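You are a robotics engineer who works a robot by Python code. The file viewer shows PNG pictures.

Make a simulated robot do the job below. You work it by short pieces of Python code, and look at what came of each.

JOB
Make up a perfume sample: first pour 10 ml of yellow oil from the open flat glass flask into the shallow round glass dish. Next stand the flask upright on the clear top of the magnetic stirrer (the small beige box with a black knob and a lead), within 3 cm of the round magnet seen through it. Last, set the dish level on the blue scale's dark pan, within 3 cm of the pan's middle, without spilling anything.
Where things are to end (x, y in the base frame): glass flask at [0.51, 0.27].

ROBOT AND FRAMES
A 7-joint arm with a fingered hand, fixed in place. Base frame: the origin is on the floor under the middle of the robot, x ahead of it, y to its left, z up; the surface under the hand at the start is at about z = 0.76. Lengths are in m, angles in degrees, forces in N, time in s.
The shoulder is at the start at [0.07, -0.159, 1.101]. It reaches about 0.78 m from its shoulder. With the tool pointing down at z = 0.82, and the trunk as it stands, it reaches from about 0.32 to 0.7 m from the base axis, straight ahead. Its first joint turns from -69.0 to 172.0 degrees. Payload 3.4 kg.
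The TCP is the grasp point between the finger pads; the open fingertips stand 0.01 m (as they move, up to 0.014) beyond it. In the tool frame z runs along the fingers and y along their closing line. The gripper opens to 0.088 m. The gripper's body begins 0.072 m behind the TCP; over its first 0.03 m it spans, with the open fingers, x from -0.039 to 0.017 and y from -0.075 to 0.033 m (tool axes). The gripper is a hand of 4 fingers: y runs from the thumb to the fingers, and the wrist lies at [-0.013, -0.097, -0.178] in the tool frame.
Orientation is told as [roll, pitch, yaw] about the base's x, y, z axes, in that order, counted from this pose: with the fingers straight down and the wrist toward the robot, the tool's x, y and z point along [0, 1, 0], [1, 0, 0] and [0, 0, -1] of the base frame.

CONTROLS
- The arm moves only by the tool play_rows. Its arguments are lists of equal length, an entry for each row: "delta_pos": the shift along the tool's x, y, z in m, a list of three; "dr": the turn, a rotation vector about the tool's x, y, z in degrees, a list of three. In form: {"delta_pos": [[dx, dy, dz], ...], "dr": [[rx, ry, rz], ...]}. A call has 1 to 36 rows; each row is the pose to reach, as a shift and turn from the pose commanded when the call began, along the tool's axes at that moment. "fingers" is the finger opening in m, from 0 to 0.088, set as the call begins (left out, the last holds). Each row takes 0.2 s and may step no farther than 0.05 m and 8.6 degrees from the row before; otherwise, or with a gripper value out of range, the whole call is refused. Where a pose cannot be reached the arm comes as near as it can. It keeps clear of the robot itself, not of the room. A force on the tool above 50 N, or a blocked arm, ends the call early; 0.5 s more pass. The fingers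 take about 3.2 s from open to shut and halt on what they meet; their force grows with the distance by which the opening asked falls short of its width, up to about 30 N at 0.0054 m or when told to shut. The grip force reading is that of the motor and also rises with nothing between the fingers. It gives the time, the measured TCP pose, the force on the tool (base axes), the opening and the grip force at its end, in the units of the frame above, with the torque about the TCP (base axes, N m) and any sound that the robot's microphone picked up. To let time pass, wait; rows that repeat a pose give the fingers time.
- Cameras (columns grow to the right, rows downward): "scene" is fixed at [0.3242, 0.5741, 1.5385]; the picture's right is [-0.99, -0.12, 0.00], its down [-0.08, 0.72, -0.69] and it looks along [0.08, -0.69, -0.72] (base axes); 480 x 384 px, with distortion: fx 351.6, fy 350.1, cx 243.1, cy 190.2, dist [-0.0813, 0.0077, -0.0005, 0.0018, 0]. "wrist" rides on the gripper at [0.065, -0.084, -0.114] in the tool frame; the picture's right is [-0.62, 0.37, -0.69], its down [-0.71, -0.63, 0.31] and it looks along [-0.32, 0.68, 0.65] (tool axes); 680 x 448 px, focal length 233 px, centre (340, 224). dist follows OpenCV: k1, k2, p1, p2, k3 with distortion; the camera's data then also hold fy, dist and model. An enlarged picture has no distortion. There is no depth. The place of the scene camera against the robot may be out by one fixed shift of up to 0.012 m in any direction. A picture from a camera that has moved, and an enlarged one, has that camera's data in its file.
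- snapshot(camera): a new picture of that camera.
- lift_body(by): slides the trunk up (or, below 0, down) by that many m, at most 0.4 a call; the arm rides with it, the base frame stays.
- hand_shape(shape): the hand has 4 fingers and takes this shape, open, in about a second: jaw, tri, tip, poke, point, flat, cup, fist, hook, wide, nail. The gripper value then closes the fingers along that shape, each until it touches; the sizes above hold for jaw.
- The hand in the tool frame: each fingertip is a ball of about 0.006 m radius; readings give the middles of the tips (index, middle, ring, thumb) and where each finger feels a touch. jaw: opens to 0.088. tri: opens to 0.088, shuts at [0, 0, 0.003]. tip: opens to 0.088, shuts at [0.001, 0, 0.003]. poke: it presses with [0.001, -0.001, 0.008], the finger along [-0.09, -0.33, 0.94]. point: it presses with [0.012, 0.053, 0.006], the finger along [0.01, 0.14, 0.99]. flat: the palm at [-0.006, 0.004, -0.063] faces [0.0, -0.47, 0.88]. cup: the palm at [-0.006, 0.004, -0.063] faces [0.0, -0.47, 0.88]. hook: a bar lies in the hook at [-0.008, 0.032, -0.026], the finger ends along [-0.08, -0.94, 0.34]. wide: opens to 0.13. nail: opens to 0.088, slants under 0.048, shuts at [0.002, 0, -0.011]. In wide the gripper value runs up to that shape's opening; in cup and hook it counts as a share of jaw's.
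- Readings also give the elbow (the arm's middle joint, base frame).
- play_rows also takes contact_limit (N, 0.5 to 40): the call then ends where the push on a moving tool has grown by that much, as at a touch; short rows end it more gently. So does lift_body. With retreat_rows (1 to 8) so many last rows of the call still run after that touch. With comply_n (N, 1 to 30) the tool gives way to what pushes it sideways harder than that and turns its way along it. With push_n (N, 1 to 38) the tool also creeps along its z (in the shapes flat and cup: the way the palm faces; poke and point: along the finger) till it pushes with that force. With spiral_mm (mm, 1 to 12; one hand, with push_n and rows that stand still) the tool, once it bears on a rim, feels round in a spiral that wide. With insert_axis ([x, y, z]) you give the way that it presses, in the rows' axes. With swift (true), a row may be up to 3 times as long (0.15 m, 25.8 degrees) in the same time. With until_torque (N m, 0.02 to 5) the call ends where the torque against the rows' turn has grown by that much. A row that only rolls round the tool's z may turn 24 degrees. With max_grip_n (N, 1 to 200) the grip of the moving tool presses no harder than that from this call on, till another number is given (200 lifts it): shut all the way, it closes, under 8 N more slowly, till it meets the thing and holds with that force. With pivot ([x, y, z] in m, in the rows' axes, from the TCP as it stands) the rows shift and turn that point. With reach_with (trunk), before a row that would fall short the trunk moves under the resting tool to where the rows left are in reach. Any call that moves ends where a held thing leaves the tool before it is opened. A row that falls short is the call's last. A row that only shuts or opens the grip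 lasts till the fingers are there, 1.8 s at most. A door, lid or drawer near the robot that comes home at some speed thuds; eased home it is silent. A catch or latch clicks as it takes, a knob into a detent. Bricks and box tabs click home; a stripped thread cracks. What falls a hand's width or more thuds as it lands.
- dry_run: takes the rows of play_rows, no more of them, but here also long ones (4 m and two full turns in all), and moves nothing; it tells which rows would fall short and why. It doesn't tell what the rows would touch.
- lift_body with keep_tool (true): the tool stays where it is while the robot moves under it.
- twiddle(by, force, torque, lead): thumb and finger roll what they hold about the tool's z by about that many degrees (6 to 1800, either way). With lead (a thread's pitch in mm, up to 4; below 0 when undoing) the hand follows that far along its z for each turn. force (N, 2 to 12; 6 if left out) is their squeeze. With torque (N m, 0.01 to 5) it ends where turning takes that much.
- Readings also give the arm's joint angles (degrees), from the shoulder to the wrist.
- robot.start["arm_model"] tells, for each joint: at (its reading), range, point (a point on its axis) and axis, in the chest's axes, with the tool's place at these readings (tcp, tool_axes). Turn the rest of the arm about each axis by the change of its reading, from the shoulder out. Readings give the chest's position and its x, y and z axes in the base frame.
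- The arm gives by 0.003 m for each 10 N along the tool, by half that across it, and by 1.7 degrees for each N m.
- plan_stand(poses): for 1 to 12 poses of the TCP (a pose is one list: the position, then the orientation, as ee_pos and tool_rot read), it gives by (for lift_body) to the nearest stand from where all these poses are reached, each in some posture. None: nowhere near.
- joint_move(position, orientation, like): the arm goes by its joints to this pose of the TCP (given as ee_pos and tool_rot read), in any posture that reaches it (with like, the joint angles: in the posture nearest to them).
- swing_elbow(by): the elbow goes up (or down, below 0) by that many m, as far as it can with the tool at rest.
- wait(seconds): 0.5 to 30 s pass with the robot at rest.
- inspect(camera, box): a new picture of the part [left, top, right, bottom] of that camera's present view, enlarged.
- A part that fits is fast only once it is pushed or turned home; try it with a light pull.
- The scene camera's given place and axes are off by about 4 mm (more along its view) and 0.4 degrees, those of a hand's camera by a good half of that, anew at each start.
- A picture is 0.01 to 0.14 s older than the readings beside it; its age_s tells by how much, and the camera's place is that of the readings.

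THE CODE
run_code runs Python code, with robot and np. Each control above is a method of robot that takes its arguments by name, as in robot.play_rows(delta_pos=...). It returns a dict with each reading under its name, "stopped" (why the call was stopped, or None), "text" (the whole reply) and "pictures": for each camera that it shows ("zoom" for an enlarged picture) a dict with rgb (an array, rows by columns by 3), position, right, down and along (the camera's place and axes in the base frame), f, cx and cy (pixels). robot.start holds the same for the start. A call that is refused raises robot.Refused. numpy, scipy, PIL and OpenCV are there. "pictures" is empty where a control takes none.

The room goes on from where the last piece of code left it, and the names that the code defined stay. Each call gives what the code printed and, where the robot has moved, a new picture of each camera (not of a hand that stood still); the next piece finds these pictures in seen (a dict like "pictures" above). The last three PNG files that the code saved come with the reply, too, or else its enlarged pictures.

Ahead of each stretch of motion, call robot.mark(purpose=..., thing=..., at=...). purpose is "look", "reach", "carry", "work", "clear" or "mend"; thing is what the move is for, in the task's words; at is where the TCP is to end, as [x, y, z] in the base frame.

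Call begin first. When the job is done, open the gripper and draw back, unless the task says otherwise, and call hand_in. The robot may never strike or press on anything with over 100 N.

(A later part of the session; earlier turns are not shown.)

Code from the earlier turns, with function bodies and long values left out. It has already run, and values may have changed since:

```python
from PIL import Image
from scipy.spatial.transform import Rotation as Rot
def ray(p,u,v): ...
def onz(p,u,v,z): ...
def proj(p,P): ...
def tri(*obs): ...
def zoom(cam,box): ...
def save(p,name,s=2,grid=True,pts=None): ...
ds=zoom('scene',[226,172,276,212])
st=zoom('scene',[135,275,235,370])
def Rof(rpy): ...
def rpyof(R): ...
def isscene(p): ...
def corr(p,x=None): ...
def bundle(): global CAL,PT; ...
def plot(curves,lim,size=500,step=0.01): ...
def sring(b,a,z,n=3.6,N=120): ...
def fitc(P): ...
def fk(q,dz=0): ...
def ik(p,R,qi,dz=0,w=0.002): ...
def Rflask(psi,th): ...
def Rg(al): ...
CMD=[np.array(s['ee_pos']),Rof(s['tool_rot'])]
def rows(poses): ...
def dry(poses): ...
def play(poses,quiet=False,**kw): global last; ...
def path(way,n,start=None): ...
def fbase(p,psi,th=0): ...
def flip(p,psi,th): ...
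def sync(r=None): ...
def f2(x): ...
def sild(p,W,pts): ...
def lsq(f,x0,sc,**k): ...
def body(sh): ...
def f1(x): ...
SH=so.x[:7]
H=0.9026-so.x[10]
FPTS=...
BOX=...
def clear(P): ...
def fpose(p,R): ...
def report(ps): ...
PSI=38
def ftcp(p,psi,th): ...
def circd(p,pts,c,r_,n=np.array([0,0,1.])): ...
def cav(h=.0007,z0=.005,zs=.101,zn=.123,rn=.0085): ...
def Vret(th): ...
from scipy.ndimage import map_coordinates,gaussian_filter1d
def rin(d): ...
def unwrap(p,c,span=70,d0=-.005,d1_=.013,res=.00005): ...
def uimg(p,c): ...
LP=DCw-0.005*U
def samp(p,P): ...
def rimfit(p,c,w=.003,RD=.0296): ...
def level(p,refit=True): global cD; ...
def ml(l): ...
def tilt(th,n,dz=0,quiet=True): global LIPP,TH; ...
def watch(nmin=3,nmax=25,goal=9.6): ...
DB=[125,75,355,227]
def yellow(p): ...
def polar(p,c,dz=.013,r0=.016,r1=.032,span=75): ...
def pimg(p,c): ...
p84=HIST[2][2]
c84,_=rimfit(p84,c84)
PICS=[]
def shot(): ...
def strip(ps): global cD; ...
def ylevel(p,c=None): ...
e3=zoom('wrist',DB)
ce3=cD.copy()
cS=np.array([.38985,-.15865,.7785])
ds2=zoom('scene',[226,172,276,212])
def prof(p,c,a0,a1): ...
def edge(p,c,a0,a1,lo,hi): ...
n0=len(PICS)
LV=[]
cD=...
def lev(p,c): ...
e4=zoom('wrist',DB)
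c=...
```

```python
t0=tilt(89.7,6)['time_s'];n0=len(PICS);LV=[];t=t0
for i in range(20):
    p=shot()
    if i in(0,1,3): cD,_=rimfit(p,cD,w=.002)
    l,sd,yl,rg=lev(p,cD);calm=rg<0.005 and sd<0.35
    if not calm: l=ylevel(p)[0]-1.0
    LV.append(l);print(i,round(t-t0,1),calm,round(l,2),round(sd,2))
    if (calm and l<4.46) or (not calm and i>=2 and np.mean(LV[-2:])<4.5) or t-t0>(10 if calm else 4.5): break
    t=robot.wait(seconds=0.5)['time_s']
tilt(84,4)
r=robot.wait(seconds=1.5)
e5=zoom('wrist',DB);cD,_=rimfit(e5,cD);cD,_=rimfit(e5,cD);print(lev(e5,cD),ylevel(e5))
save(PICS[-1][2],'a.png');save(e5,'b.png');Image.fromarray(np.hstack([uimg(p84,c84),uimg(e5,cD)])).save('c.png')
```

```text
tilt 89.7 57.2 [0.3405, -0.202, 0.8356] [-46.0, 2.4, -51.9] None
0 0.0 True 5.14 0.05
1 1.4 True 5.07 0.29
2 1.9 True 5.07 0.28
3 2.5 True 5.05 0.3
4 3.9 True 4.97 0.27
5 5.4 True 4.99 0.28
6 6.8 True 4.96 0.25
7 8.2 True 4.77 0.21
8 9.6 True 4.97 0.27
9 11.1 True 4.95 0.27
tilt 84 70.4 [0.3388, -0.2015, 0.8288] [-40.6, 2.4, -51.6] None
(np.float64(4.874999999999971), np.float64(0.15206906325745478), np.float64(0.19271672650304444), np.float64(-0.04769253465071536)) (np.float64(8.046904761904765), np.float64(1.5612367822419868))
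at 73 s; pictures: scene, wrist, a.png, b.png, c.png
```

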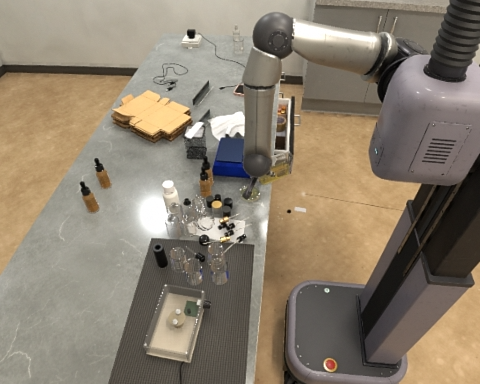

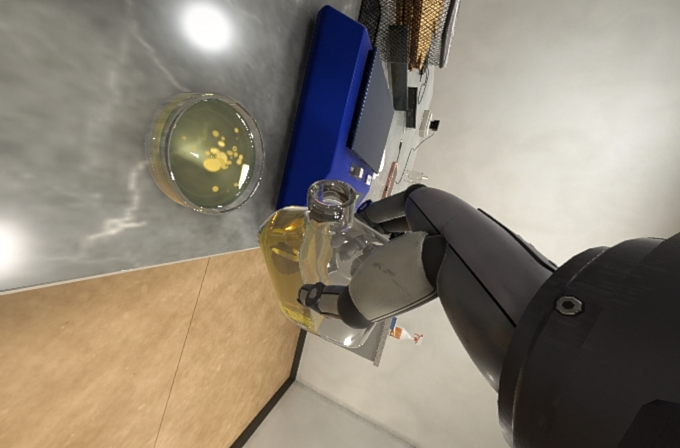

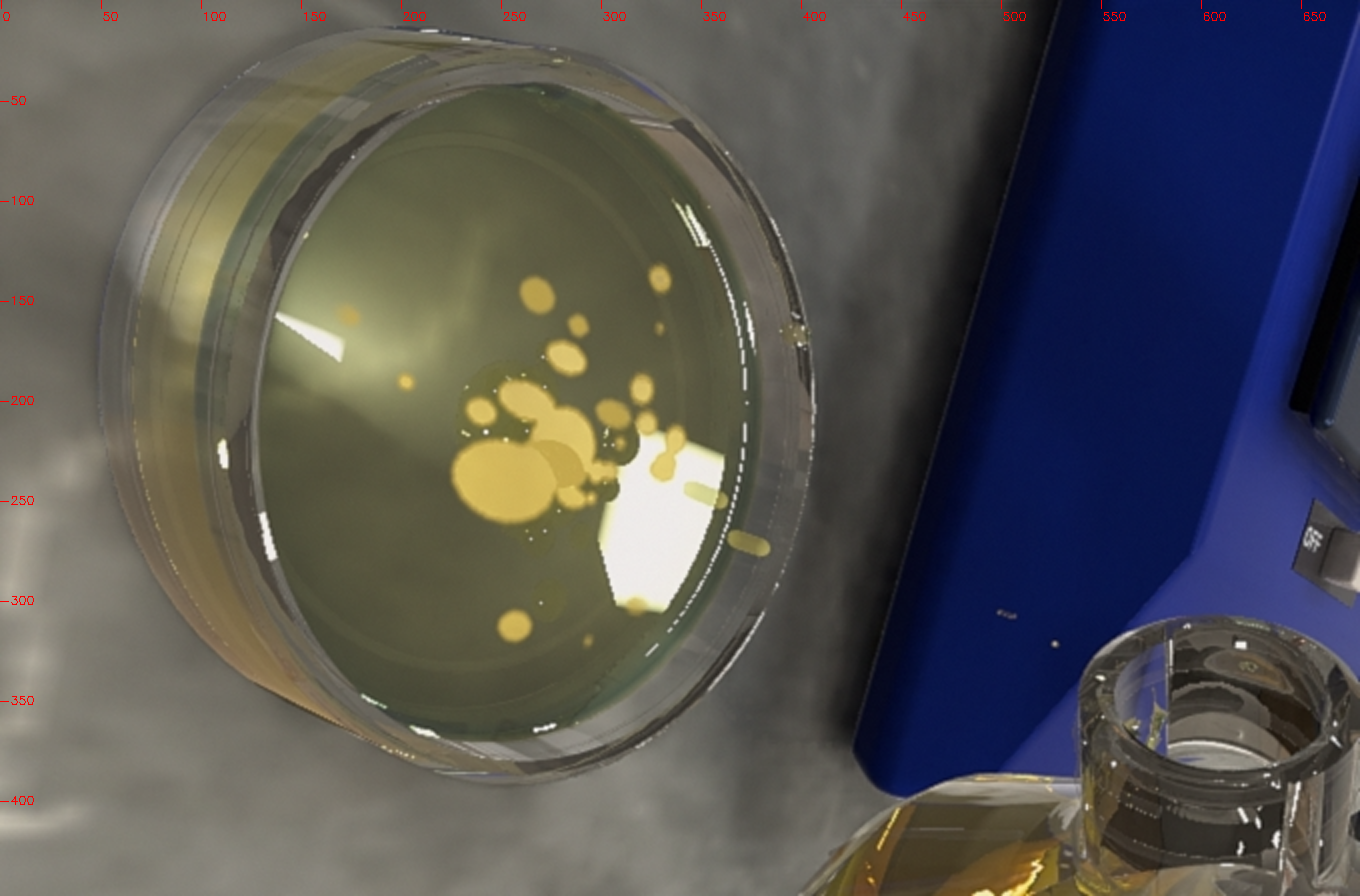

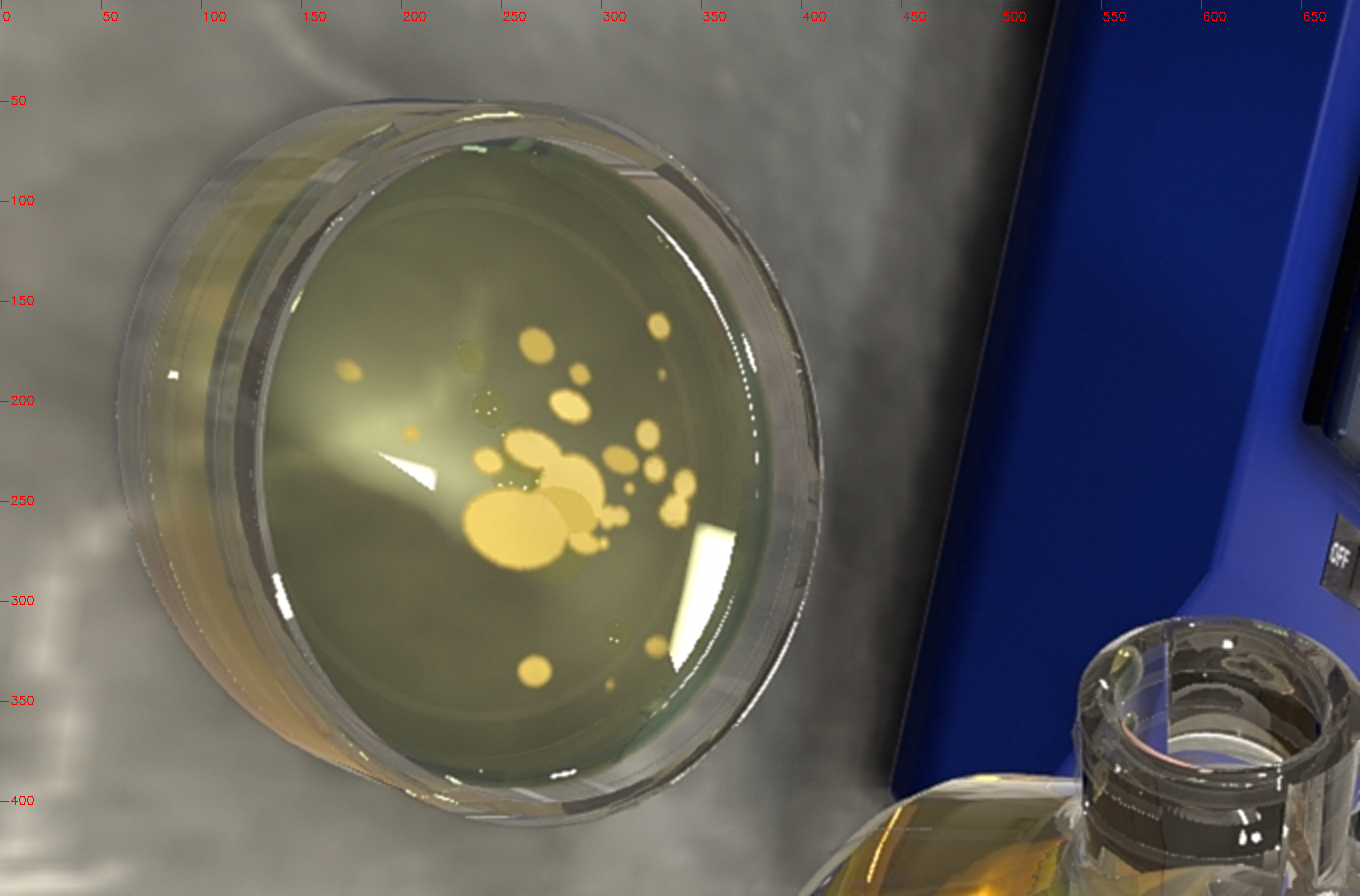

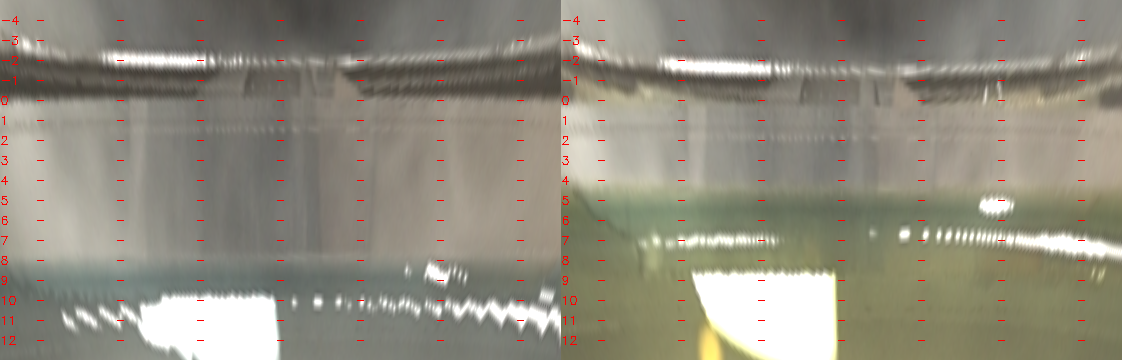

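```python
ds3=zoom('scene',[226,172,276,212]);e6=zoom('wrist',DB);c6,_=rimfit(e6,cD)
def absedge(p,c,a0,a1,lo,hi):
    pr,d=prof(p,c,a0,a1);g=gaussian_filter1d(pr[:,0],5,order=1);m=(d>lo)&(d<hi);return round(float(d[m][g[m].argmin()]),2)
def peak(p,c,a0,a1,lo,hi):
    im,d=unwrap(p,c,span=70);d=d*1000;az=np.arange(-70,70.01,.25);pr=im[:,(az>=a0)&(az<=a1)].mean((1,2));g=gaussian_filter1d(pr,4,order=2);m=(d>lo)&(d<hi);return round(float(d[m][g[m].argmin()]),2)
for a in((-60,-45),(-45,-28),(15,30),(50,58)):
    print('scene',a,absedge(ds,cS,*a,7,9.5),absedge(ds2,cS,*a,3,6.8),absedge(ds3,cS,*a,3,6))
for nm,p,c,lo,hi in(('start',p84,c84,7,9.3),('e3',e3,ce3,3,6.8),('now',e6,c6,3,6)):
    print(nm,'outer',peak(p,c,-42,-22,-3,-1),'dots',peak(p,c,-15,15,1,2.5),'edge',absedge(p,c,-42,-22,lo,hi),absedge(p,c,-15,15,lo,hi),absedge(p,c,20,32,lo,hi),'glint',peak(p,c,20,35,hi,hi+2))
Image.fromarray(np.hstack([uimg(ds,cS),uimg(ds3,cS)])).save('a.png');save(ds3,'b.png');g9=zoom('wrist',[235,170,425,320]);save(g9,'c.png')
```

```text
scene (-60, -45) 8.7 5.75 4.75
scene (-45, -28) 8.6 5.85 4.85
scene (15, 30) 8.35 5.4 4.5
scene (50, 58) 7.9 5.0 4.1
start outer -2.0 dots 1.4 edge 8.35 8.35 8.35 glint 10.2
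e3 outer -1.7 dots 1.75 edge 5.65 5.7 5.7 glint 7.6
now outer -1.65 dots 1.85 edge 4.8 4.8 4.85 glint 6.8
at 79 s; pictures: a.png, b.png, c.png
```

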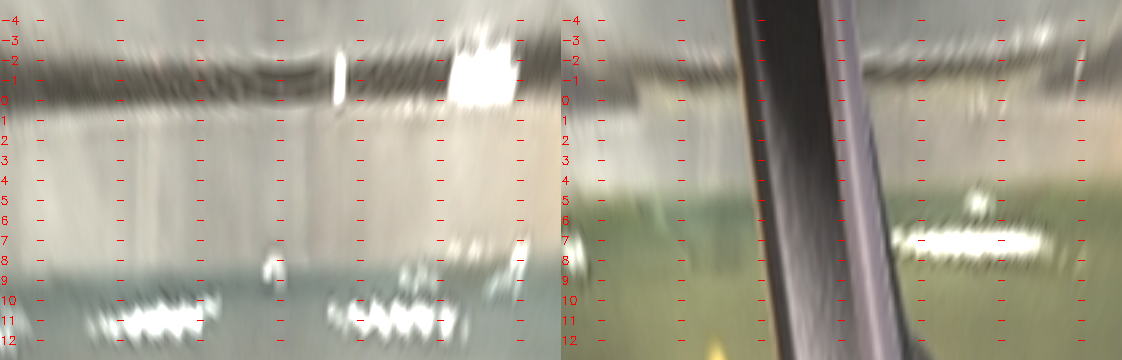

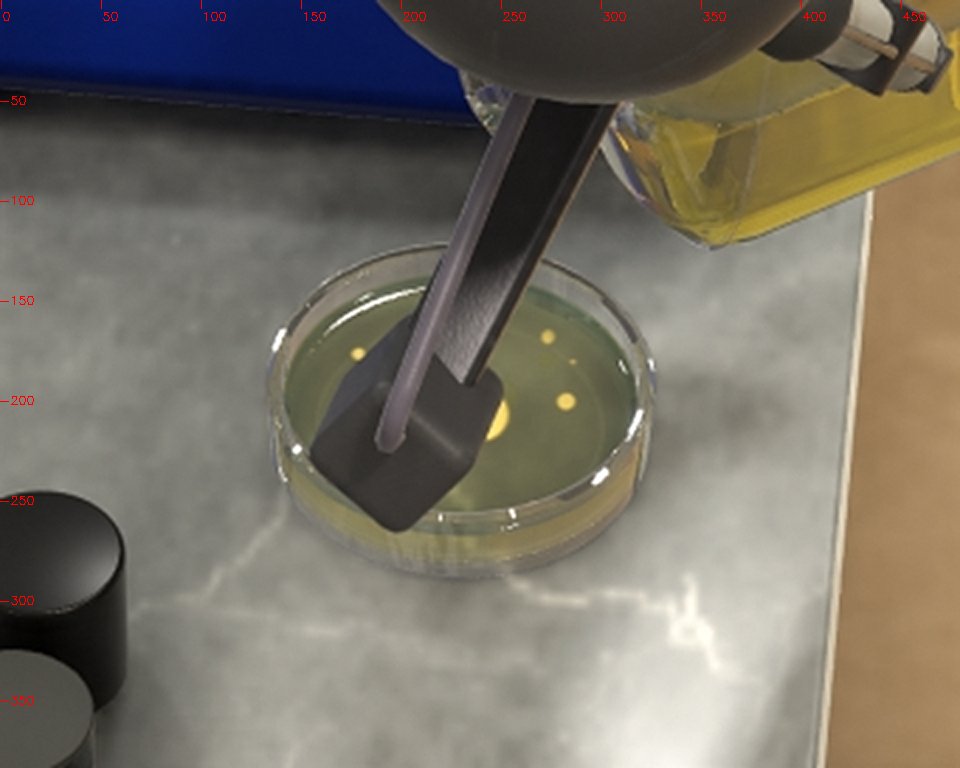

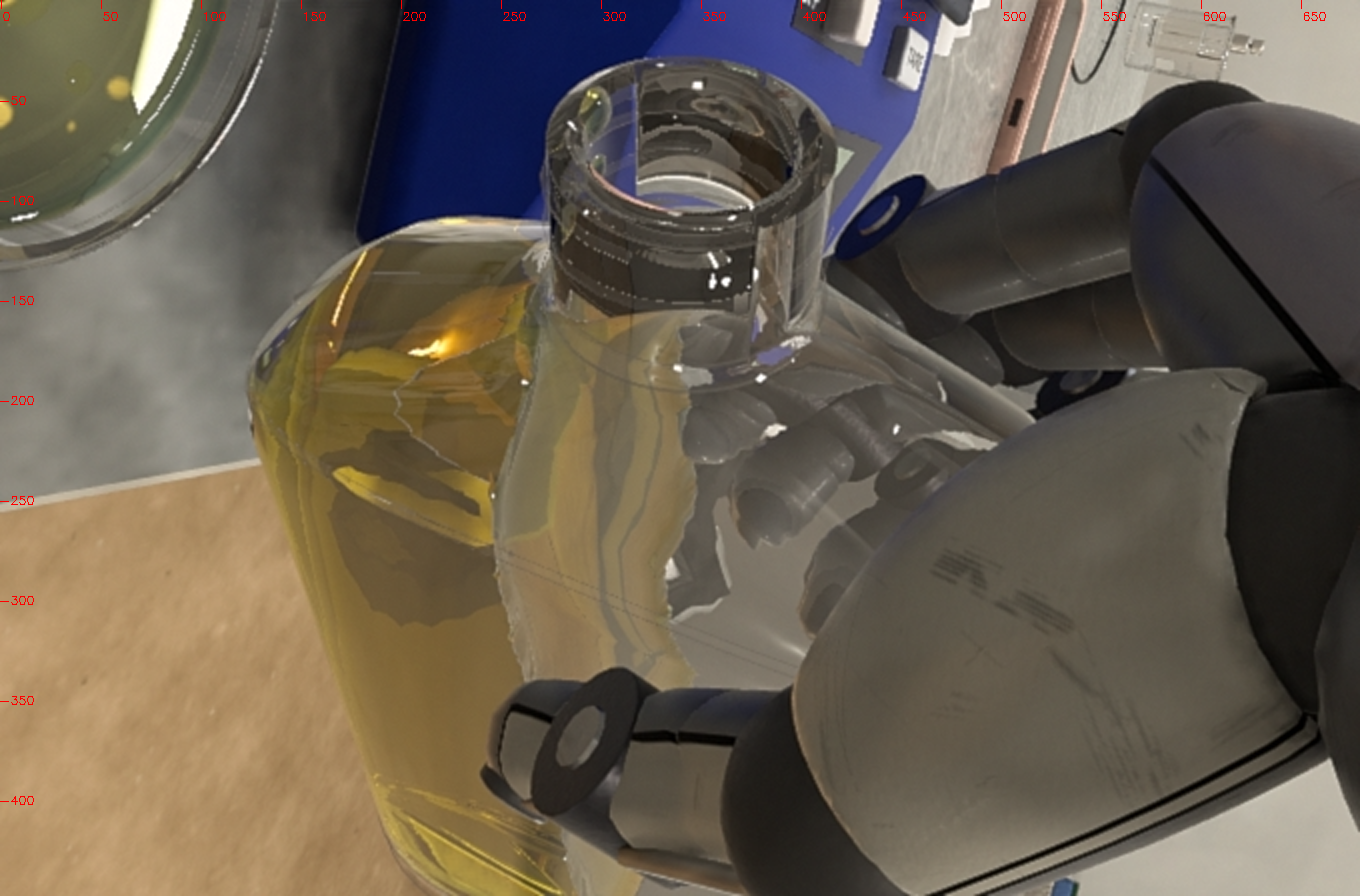

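```python
print(np.mean([onz(corr(st),u,v,0.812) for u,v in[(170,42.5),(312.5,66),(247,309),(85.5,278.5)]],0),onz(corr(st),210.5,165,0.805))
BOX['stir']=(.455,.565,.19,.345,.814)
SC=np.array([0.510,0.267,0.812]);PS2=87
hov=fbase(SC+[0,0,.028],PS2)
way=[flip(LP+[0,0,.032],PSI,68),flip(LP+[0,0.005,.10],42,48),ftcp([.385,-.11,.945],56,24),ftcp([.44,.04,.955],72,6),ftcp([.495,.2,.945],85,0),hov]
ps=path(way,36);report(ps[::2]+ps[-1:]);print(dry(ps))
```

```text
[0.5096 0.2669 0.812 ] [0.5088 0.2629 0.805 ]
max step 0.032 m 5.4 deg
1 [ 0.34  -0.201  0.831] tilt 83.7 lip [ 0.388 -0.159  0.826] ('dish', 0.01) cam ('caps', 0.096)
2 [ 0.34  -0.201  0.832] tilt 81.7 lip [ 0.389 -0.159  0.83 ] ('dish', 0.011) cam ('caps', 0.101)
3 [ 0.34  -0.201  0.835] tilt 77.6 lip [ 0.389 -0.159  0.838] ('dish', 0.016) cam ('caps', 0.112)
4 [ 0.341 -0.2    0.842] tilt 71.5 lip [ 0.389 -0.159  0.852] ('scalef', 0.019) cam ('caps', 0.132)
5 [ 0.342 -0.199  0.855] tilt 63.3 lip [ 0.388 -0.159  0.874] ('table', 0.023) cam ('caps', 0.16)
6 [ 0.346 -0.196  0.881] tilt 53.4 lip [ 0.388 -0.156  0.909] ('scalef', 0.03) cam ('drop1', 0.197)
7 [ 0.354 -0.187  0.904] tilt 43.8 lip [ 0.389 -0.15   0.942] ('scalef', 0.035) cam ('drop1', 0.227)
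8 [ 0.366 -0.159  0.927] tilt 34.4 lip [ 0.393 -0.124  0.972] ('dish', 0.062) cam ('drop1', 0.257)
9 [ 0.381 -0.12   0.943] tilt 25.9 lip [ 0.4   -0.088  0.995] ('caps', 0.073) cam ('beak', 0.279)
10 [ 0.399 -0.074  0.949] tilt 18.1 lip [ 0.411 -0.046  1.006] ('caps', 0.073) cam ('beak', 0.278)
11 [ 0.42  -0.015  0.954] tilt 10.6 lip [0.426 0.007 1.013] ('beak', 0.049) cam ('beak', 0.27)
12 [0.442 0.044 0.955] tilt 5.8 lip [0.444 0.062 1.016] ('beak', 0.045) cam ('beak', 0.261)
13 [0.462 0.101 0.953] tilt 2.9 lip [0.462 0.116 1.016] ('beak', 0.046) cam ('beak', 0.253)
14 [0.481 0.157 0.95 ] tilt 0.8 lip [0.48  0.169 1.012] ('beak', 0.043) cam ('beak', 0.247)
15 [0.495 0.201 0.945] tilt 0.0 lip [0.493 0.212 1.008] ('beak', 0.039) cam ('beak', 0.242)
16 [0.504 0.233 0.934] tilt 0.1 lip [0.502 0.244 0.997] ('beak', 0.028) cam ('beak', 0.232)
17 [0.51  0.253 0.923] tilt 0.1 lip [0.508 0.265 0.986] ('beak', 0.028) cam ('beak', 0.223)
18 [0.513 0.264 0.917] tilt 0.0 lip [0.51  0.275 0.98 ] ('stir', 0.027) cam ('beak', 0.219)
code22:16: RuntimeWarning: invalid value encountered in arccos
  b,Rf=fpose(p,R);print(i+1,p.round(3),'tilt %.1f'%np.degrees(np.arccos(Rf[2,2])),'lip',(b+Rf@LIP).round(3),clear(FPTS@Rf.T+b),'cam',clear((p+R@[.065,-.084,-.114])[None]))
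19 [0.513 0.265 0.916] tilt nan lip [0.51  0.276 0.979] ('stir', 0.026) cam ('beak', 0.219)
would fall short: row 14, 15, 16, 17, 18, 19 (row 14: joint 4 at its end (1 is at the shoulder); short by 0.004 m and 1.0 degrees; another posture of the arm reaches the last pose; with reach_with the robot looks for a place from which the rows are in reach)
fingertips at the last pose, as now bent (base frame): [[0.535, 0.269, 0.914], [0.535, 0.259, 0.904], [0.535, 0.247, 0.897], [0.491, 0.266, 0.911]]
at 82 s; pictures: scene, wrist
```

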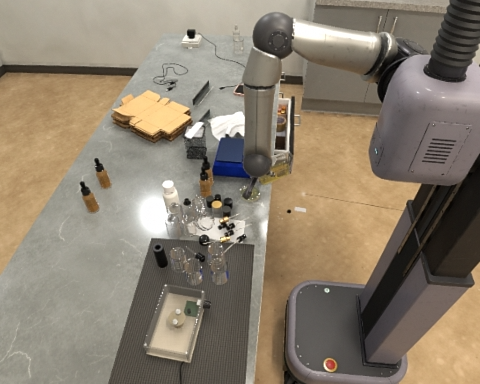

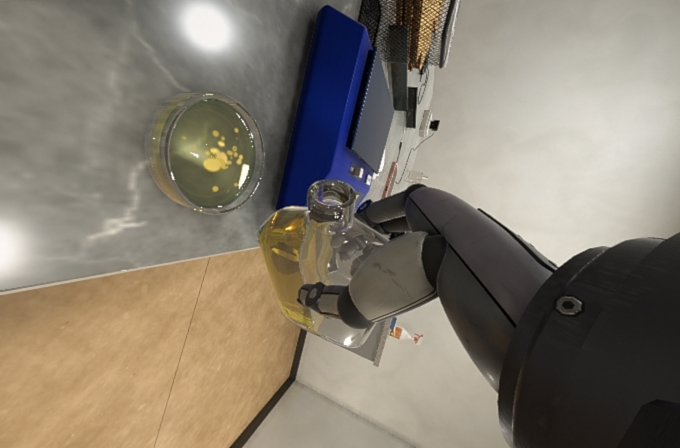

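```python
way=[flip(LP+[0,0,.032],PSI,68),flip(LP+[0.012,0.012,.10],40,48),ftcp([.415,-.095,.94],50,25),ftcp([.462,.05,.955],68,7),ftcp([.5,.2,.947],84,0),hov]
ps=path(way,36);cl=[clear(FPTS@fpose(*q)[1].T+fpose(*q)[0]) for q in ps];print(cl[8:]);t=dry(ps);print(t)
if t.startswith('every') and min(c[1] for c in cl[8:])>0.02:
    robot.mark(purpose='carry',thing='glass flask',at=fbase(SC,PS2)[0].tolist())
    r=play(ps);sync()
    h1=zoom('wrist',[190,170,530,448]);h2=zoom('scene',[120,235,250,370]);h3=zoom('wrist',[235,170,425,320])
    save(h1,'a.png');save(h2,'b.png');save(h3,'c.png')
```

```text
max step 0.030 m 5.2 deg
[('scalef', 0.022), ('scalef', 0.025), ('scalef', 0.027), ('scalef', 0.027), ('scalef', 0.034), ('scalem', 0.047), ('dish', 0.056), ('caps', 0.059), ('caps', 0.057), ('caps', 0.062), ('bottles', 0.052), ('bottles', 0.043), ('beak', 0.04), ('beak', 0.043), ('beak', 0.045), ('beak', 0.045), ('beak', 0.045), ('beak', 0.045), ('beak', 0.044), ('beak', 0.043), ('beak', 0.04), ('beak', 0.035), ('beak', 0.029), ('beak', 0.027), ('beak', 0.029), ('stir', 0.029), ('stir', 0.027), ('stir', 0.026)]
every row is in reach
fingertips at the last pose, as now bent (base frame): [[0.535, 0.271, 0.914], [0.535, 0.258, 0.904], [0.535, 0.248, 0.898], [0.491, 0.266, 0.911]]
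time_s: 94.7
ee_pos: [0.5129, 0.2632, 0.9124]
tool_rot: [43.8, 0.0, -0.4]
ft_force: [-0.2, 0.6, -2.1]
moment: [0.01, 0.0, -0.03]
grip_width: 0.0266
grip_force: 29.8
shape: jaw
fingertips: [[0.0043, 0.0225, 0.0033], [-0.0089, 0.0224, 0.0011], [-0.0234, 0.0219, -0.0014], [-0.0018, -0.0219, 0.0024]]
touch: [[0.0035, 0.0194, 0.0026], [-0.0096, 0.0193, 0.0029], [-0.023, 0.0181, -0.0009], [-0.0015, -0.0172, 0.0015]]
joint angles: [101.2, -14.7, 41.4, 78.0, 18.6, 27.2, 0.4]
elbow: [0.3339, -0.0687, 1.2322]
joints allow a turn about the tool's z of: [10.0, -40.0]
trunk travel left (down, up): [-0.823, 0.017]
chest position: [0.0017, 0.0004, 1.2008]
chest axes: [[1.0, 0.0, -0.0011], [0.0, 1.0, -0.0001], [0.0011, 0.0001, 1.0]]
cmd [0.5129 0.265  0.916 ] [43.9362 -0.1822 -0.6777]
at 95 s; pictures: scene, wrist, a.png, b.png, c.png
```

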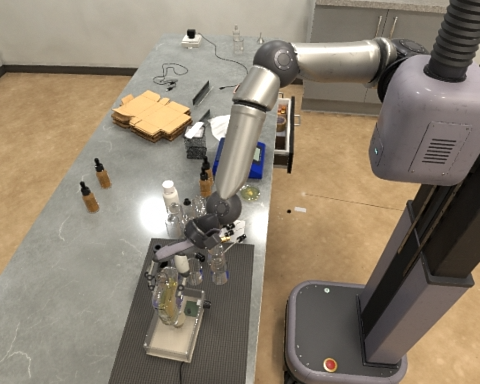

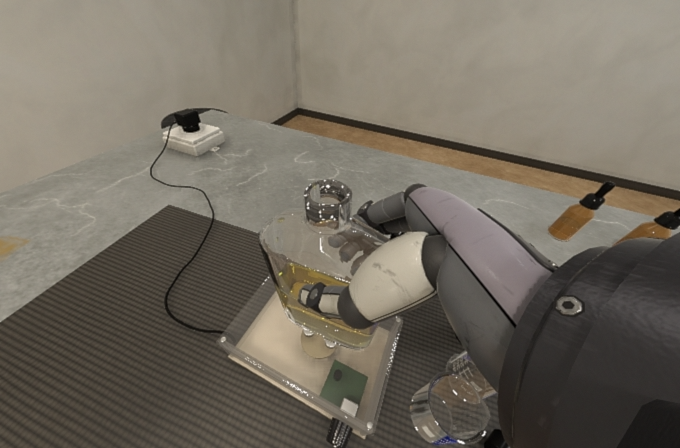

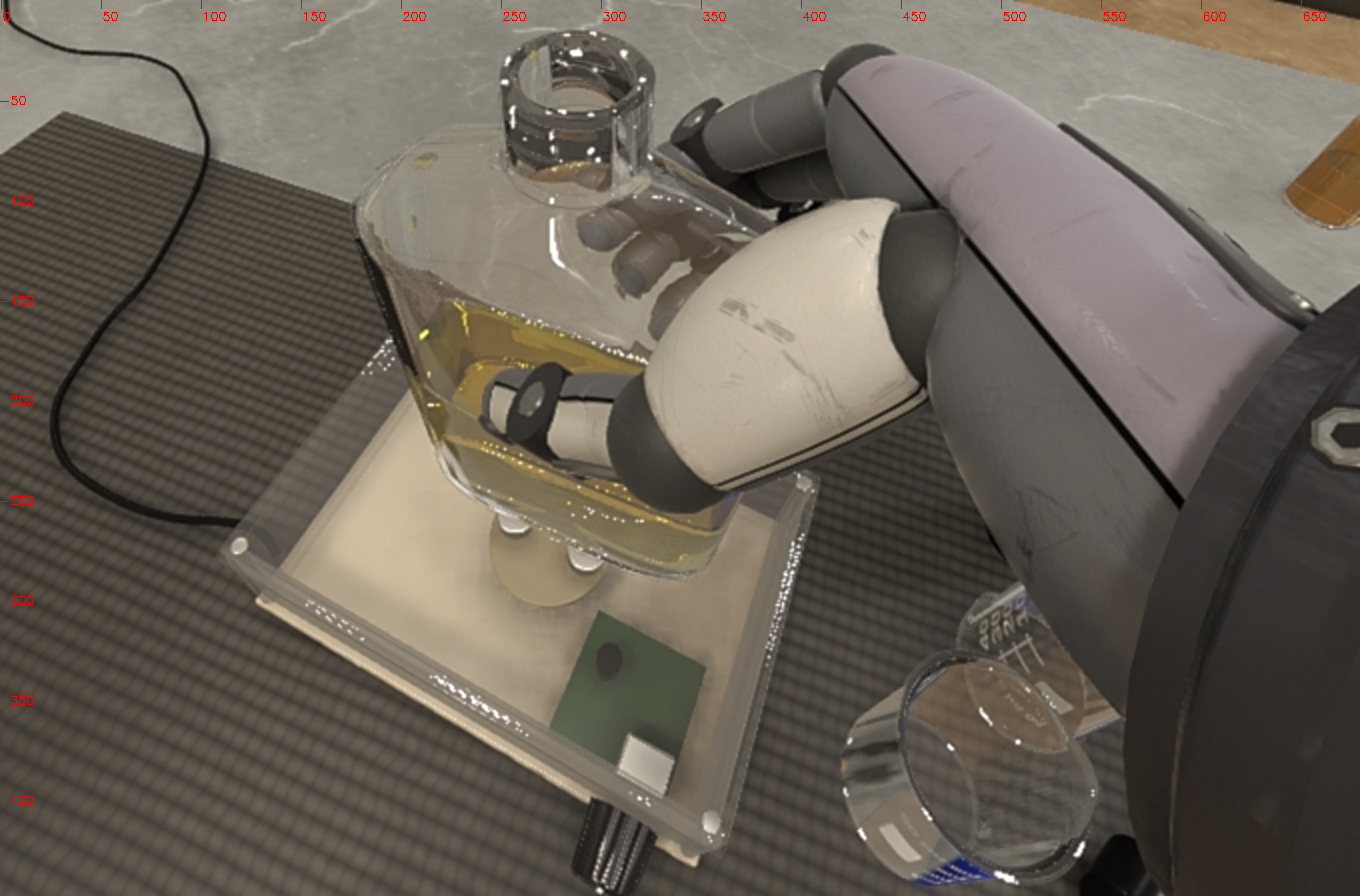

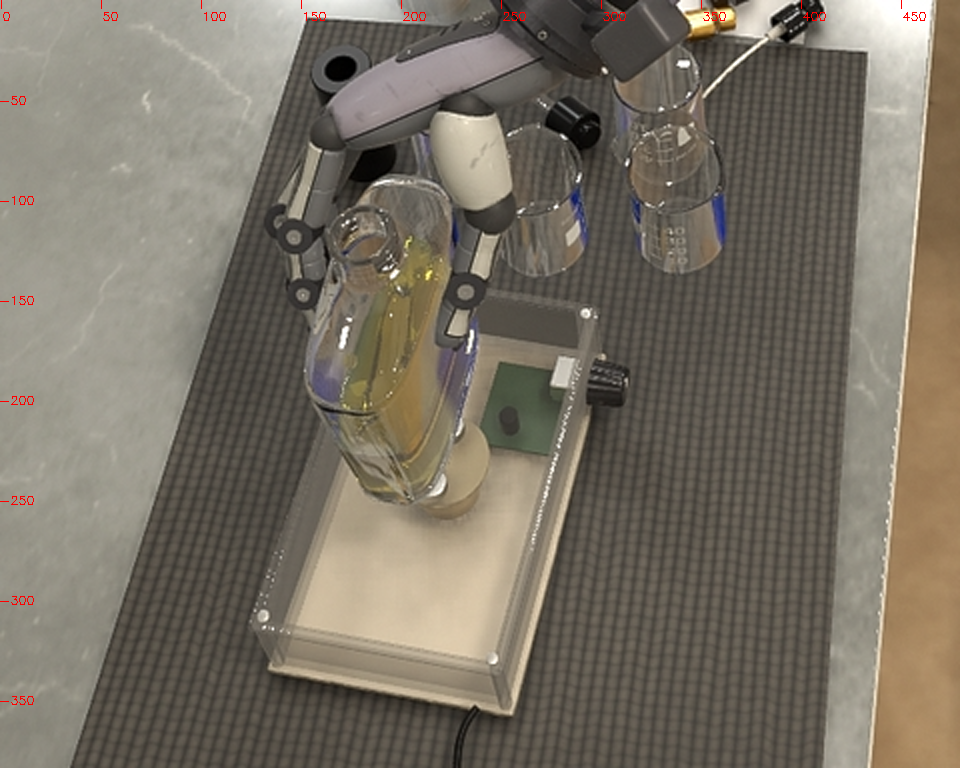

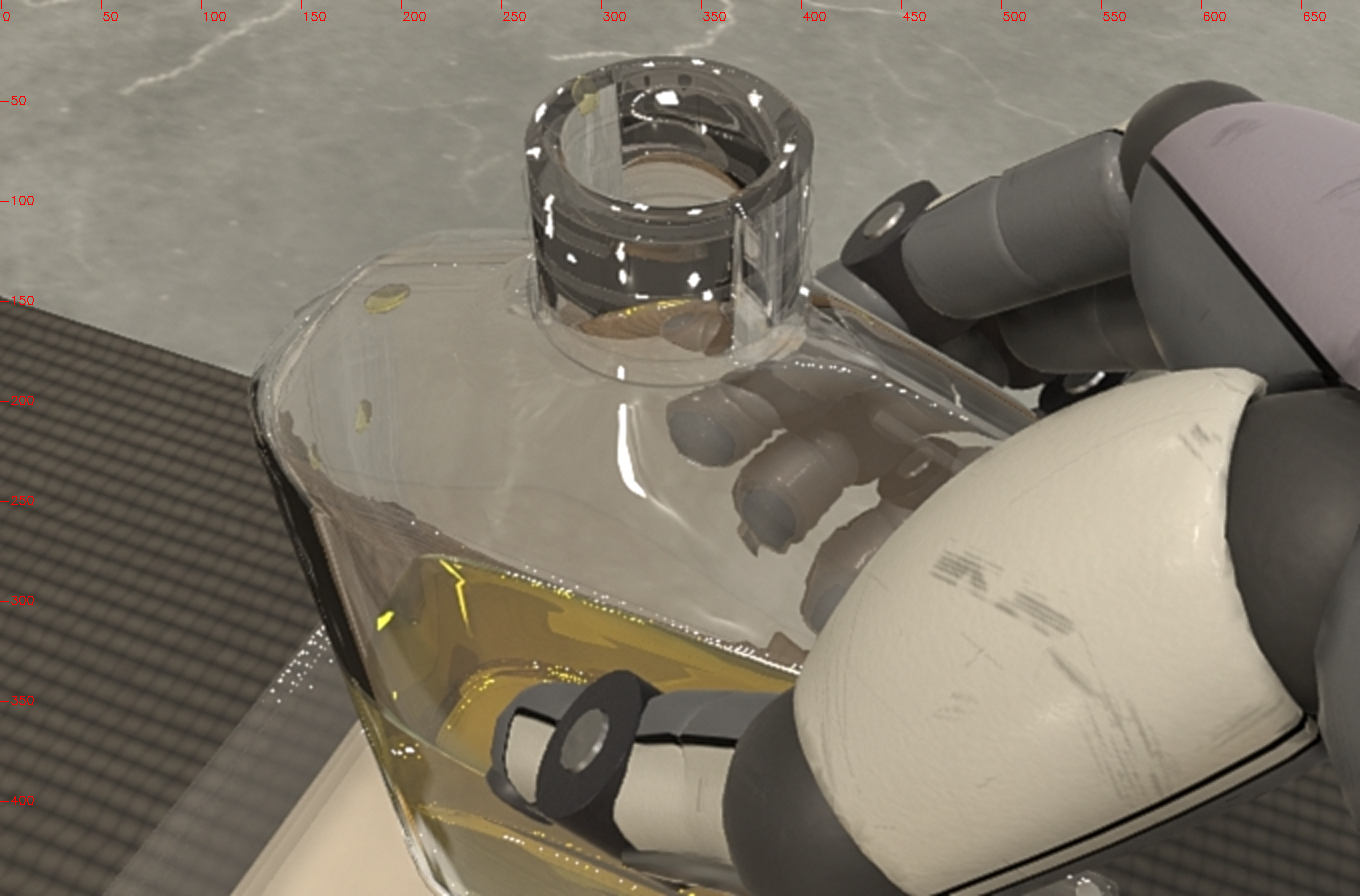

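```python
scr=[tri((corr(st),*a),(corr(h1),*b)) for a,b in[((247,309),(119,272.5)),((312.5,66),(355.5,410.5)),((170,42.5),(402,241))]]
print(scr,(scr[0][0]+scr[2][0])/2)
print('magnets',tri((corr(st),216.5,144.5),(corr(h1),292.5,277)),tri((corr(st),204,185),(corr(h1),256.5,257)))
M,e=tri((corr(h3),334.5,71),(corr(h2),180,117));print(M,e)
S_h=[(h1,[(358,255),(385,320),(412,390),(437,465),(455,488),(500,515),(580,550),(650,573),(690,578),(712,560),(735,505)]),
(h2,[(308,395),(335,450),(362,492),(400,505),(430,490),(452,452),(470,390),(479,345)])]
b,Rf=fpose(*CMD)
so=lsq(f2,[*b,0.5,0.5,-3],[.001]*3+[1]*3,loss='soft_l1',f_scale=.3,max_nfev=30);print(so.x,so.fun.round(1));Fh=so.x.copy()
Rf=Rot.from_euler('xyz',so.x[3:],degrees=True).as_matrix()
W=np.vstack([body(SH)[::2],sring(.0113,.0113,H,2,60)])@Rf.T+so.x[:3]
save(corr(h1),'a.png',pts=W);save(corr(h2),'b.png',pts=W)
```

```text
[(array([0.4674, 0.3418, 0.8204]), [0.0001, 0.0001]), (array([0.4595, 0.2062, 0.8242]), [0.0001, 0.0001]), (array([0.5461, 0.2004, 0.8218]), [0.001, 0.001])] [0.5067 0.2711 0.8211]
magnets (array([0.5051, 0.2545, 0.8131]), [0.0012, 0.0012]) (array([0.5065, 0.2784, 0.814 ]), [0.0008, 0.0008])
[0.5097 0.2647 0.9763] [0.0013, 0.0013]
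[ 0.5116  0.2615  0.8375 -1.3305 -0.8392 -1.1227] [ 0.4 -0.1 -0.1  0.8  0.8  0.3 -0.3 -0.6  0.5  0.  -1.5 -0.1  1.   0.  -3.7 -2.4 -0.3  0.   1.  -0.1  0.1  0.1]
at 95 s; pictures: a.png, b.png
```

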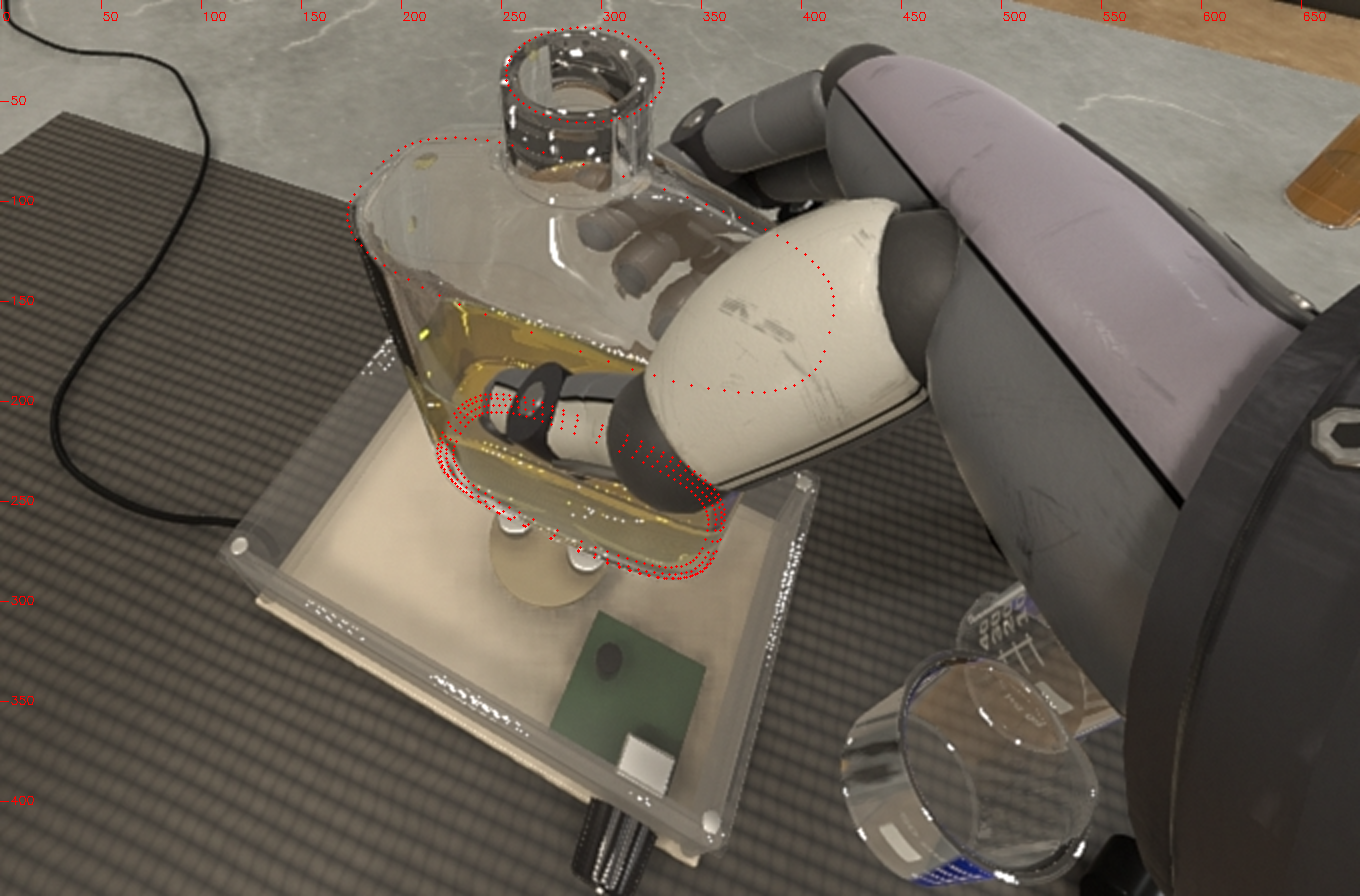

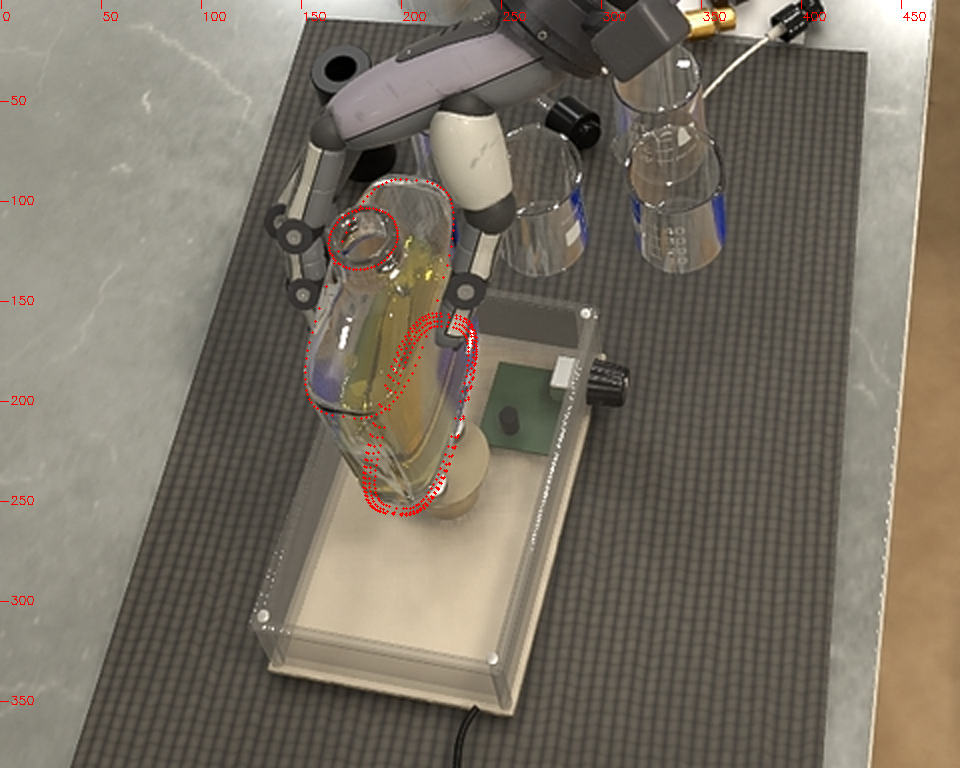

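```python
dRc=Rot.from_euler('xy',[1.4,1.2],degrees=True).as_matrix();off=dRc@(CMD[0]-Fh[:3]);Rn=dRc@CMD[1]
tg=lambda z:(np.array([0.508,0.269,z])+off,Rn)
ps=path([tg(0.828)],4)+[tg(z) for z in np.arange(0.826,0.809,-0.002)]
robot.mark(purpose='carry',thing='glass flask',at=tg(0.82)[0].tolist())
r=play(ps,contact_limit=2.5);print(np.array(r['ee_pos'])-off)
h4=zoom('wrist',[190,170,530,448]);save(h4,'a.png')
```

```text
max step 0.004 m 0.6 deg
time_s: 97.8
ee_pos: [0.5106, 0.269, 0.8905]
tool_rot: [45.2, 1.1, -0.4]
ft_force: [-0.5, 0.7, -0.9]
moment: [0.05, -0.02, -0.03]
grip_width: 0.0266
grip_force: 30.2
shape: jaw
fingertips: [[0.0043, 0.0225, 0.0033], [-0.0089, 0.0224, 0.0011], [-0.0242, 0.0217, -0.0018], [0.0005, -0.0209, 0.0017]]
touch: [[0.0035, 0.0192, 0.003], [-0.0085, 0.0188, 0.0034], [-0.0232, 0.018, 0.0002], [0.0003, -0.0177, 0.0018]]
joint angles: [95.9, -14.8, 41.7, 74.2, 15.2, 26.6, 1.5]
elbow: [0.335, -0.0672, 1.2068]
joints allow a turn about the tool's z of: [10.0, -40.0]
trunk travel left (down, up): [-0.824, 0.016]
chest position: [0.0017, 0.0005, 1.2008]
chest axes: [[1.0, 0.0, -0.0012], [0.0, 1.0, -0.0001], [0.0012, 0.0001, 1.0]]
stopped in row 13: the force on the tool changed by as much as was asked; the commanded pose now lies on the row's line, as far along as the tool got
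cmd [0.5106 0.269  0.8905] [45.2  1.1 -0.4]
[0.5078 0.2691 0.8156]
at 98 s; pictures: scene, wrist, a.png
```

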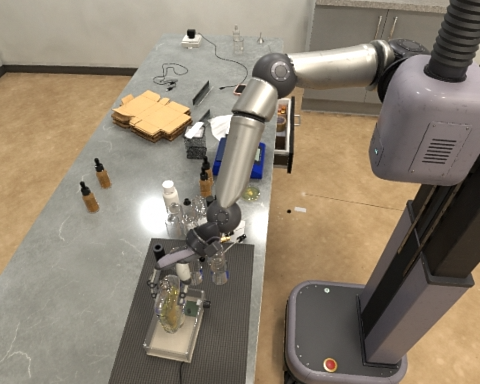

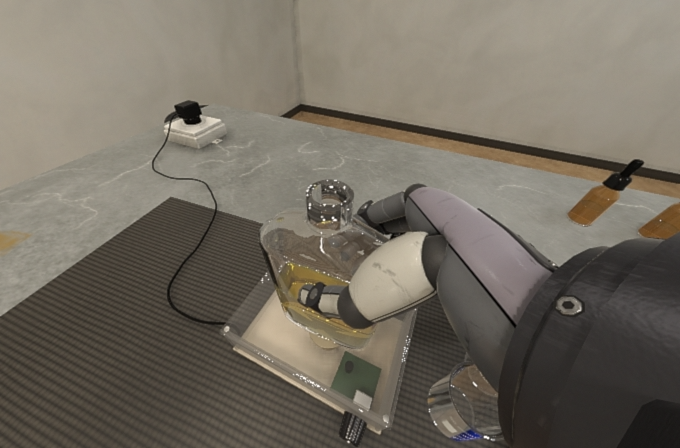

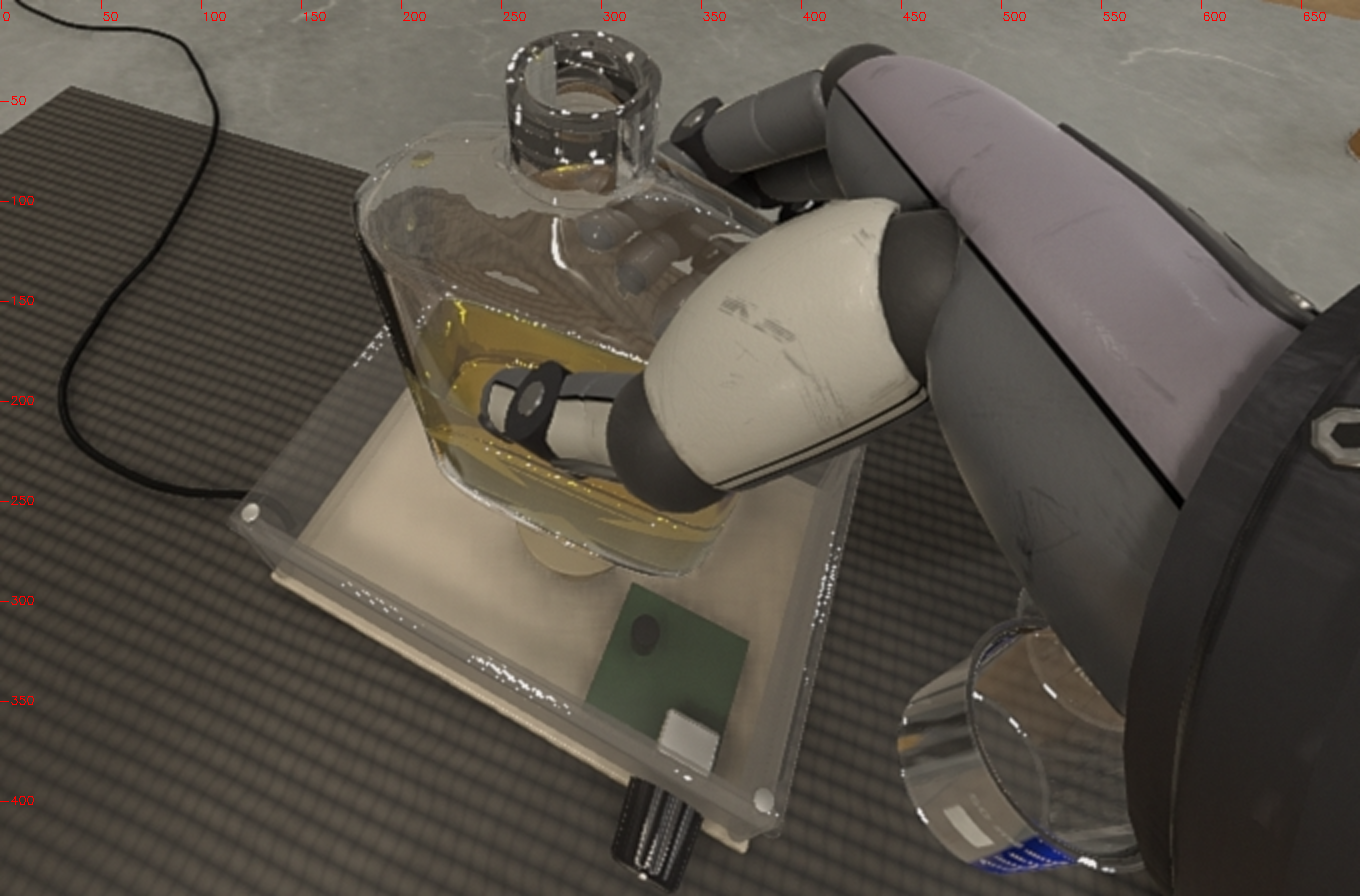

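```python
back=CMD[0]-0.10*CMD[1][:,2]
robot.mark(purpose='clear',thing='glass flask',at=back.tolist())
r=play([(CMD[0]-[0,0,.0004],CMD[1])],fingers=0.08)
h5=zoom('wrist',[190,170,530,448]);save(h5,'a.png');h6=zoom('wrist',[235,170,425,320]);save(h6,'b.png')
```

```text
time_s: 99.5
ee_pos: [0.5102, 0.2687, 0.89]
tool_rot: [45.2, 1.1, -0.4]
ft_force: [-0.5, 0.0, 0.0]
moment: [0.0, 0.03, 0.02]
grip_width: 0.0798
grip_force: 0.0
shape: jaw
fingertips: [[0.0047, 0.0461, 0.0029], [-0.0091, 0.0459, 0.0026], [-0.0231, 0.0468, -0.0004], [0.0003, -0.0459, 0.0027]]
joint angles: [95.8, -14.8, 41.6, 74.1, 15.1, 26.5, 1.5]
elbow: [0.335, -0.0672, 1.2068]
joints allow a turn about the tool's z of: [10.0, -40.0]
trunk travel left (down, up): [-0.824, 0.016]
chest position: [0.0013, 0.0002, 1.2008]
chest axes: [[1.0, 0.0, -0.0008], [0.0, 1.0, 0.0001], [0.0008, -0.0001, 1.0]]
cmd [0.5106 0.269  0.8901] [45.2  1.1 -0.4]
at 99 s; pictures: scene, wrist, a.png, b.png
```

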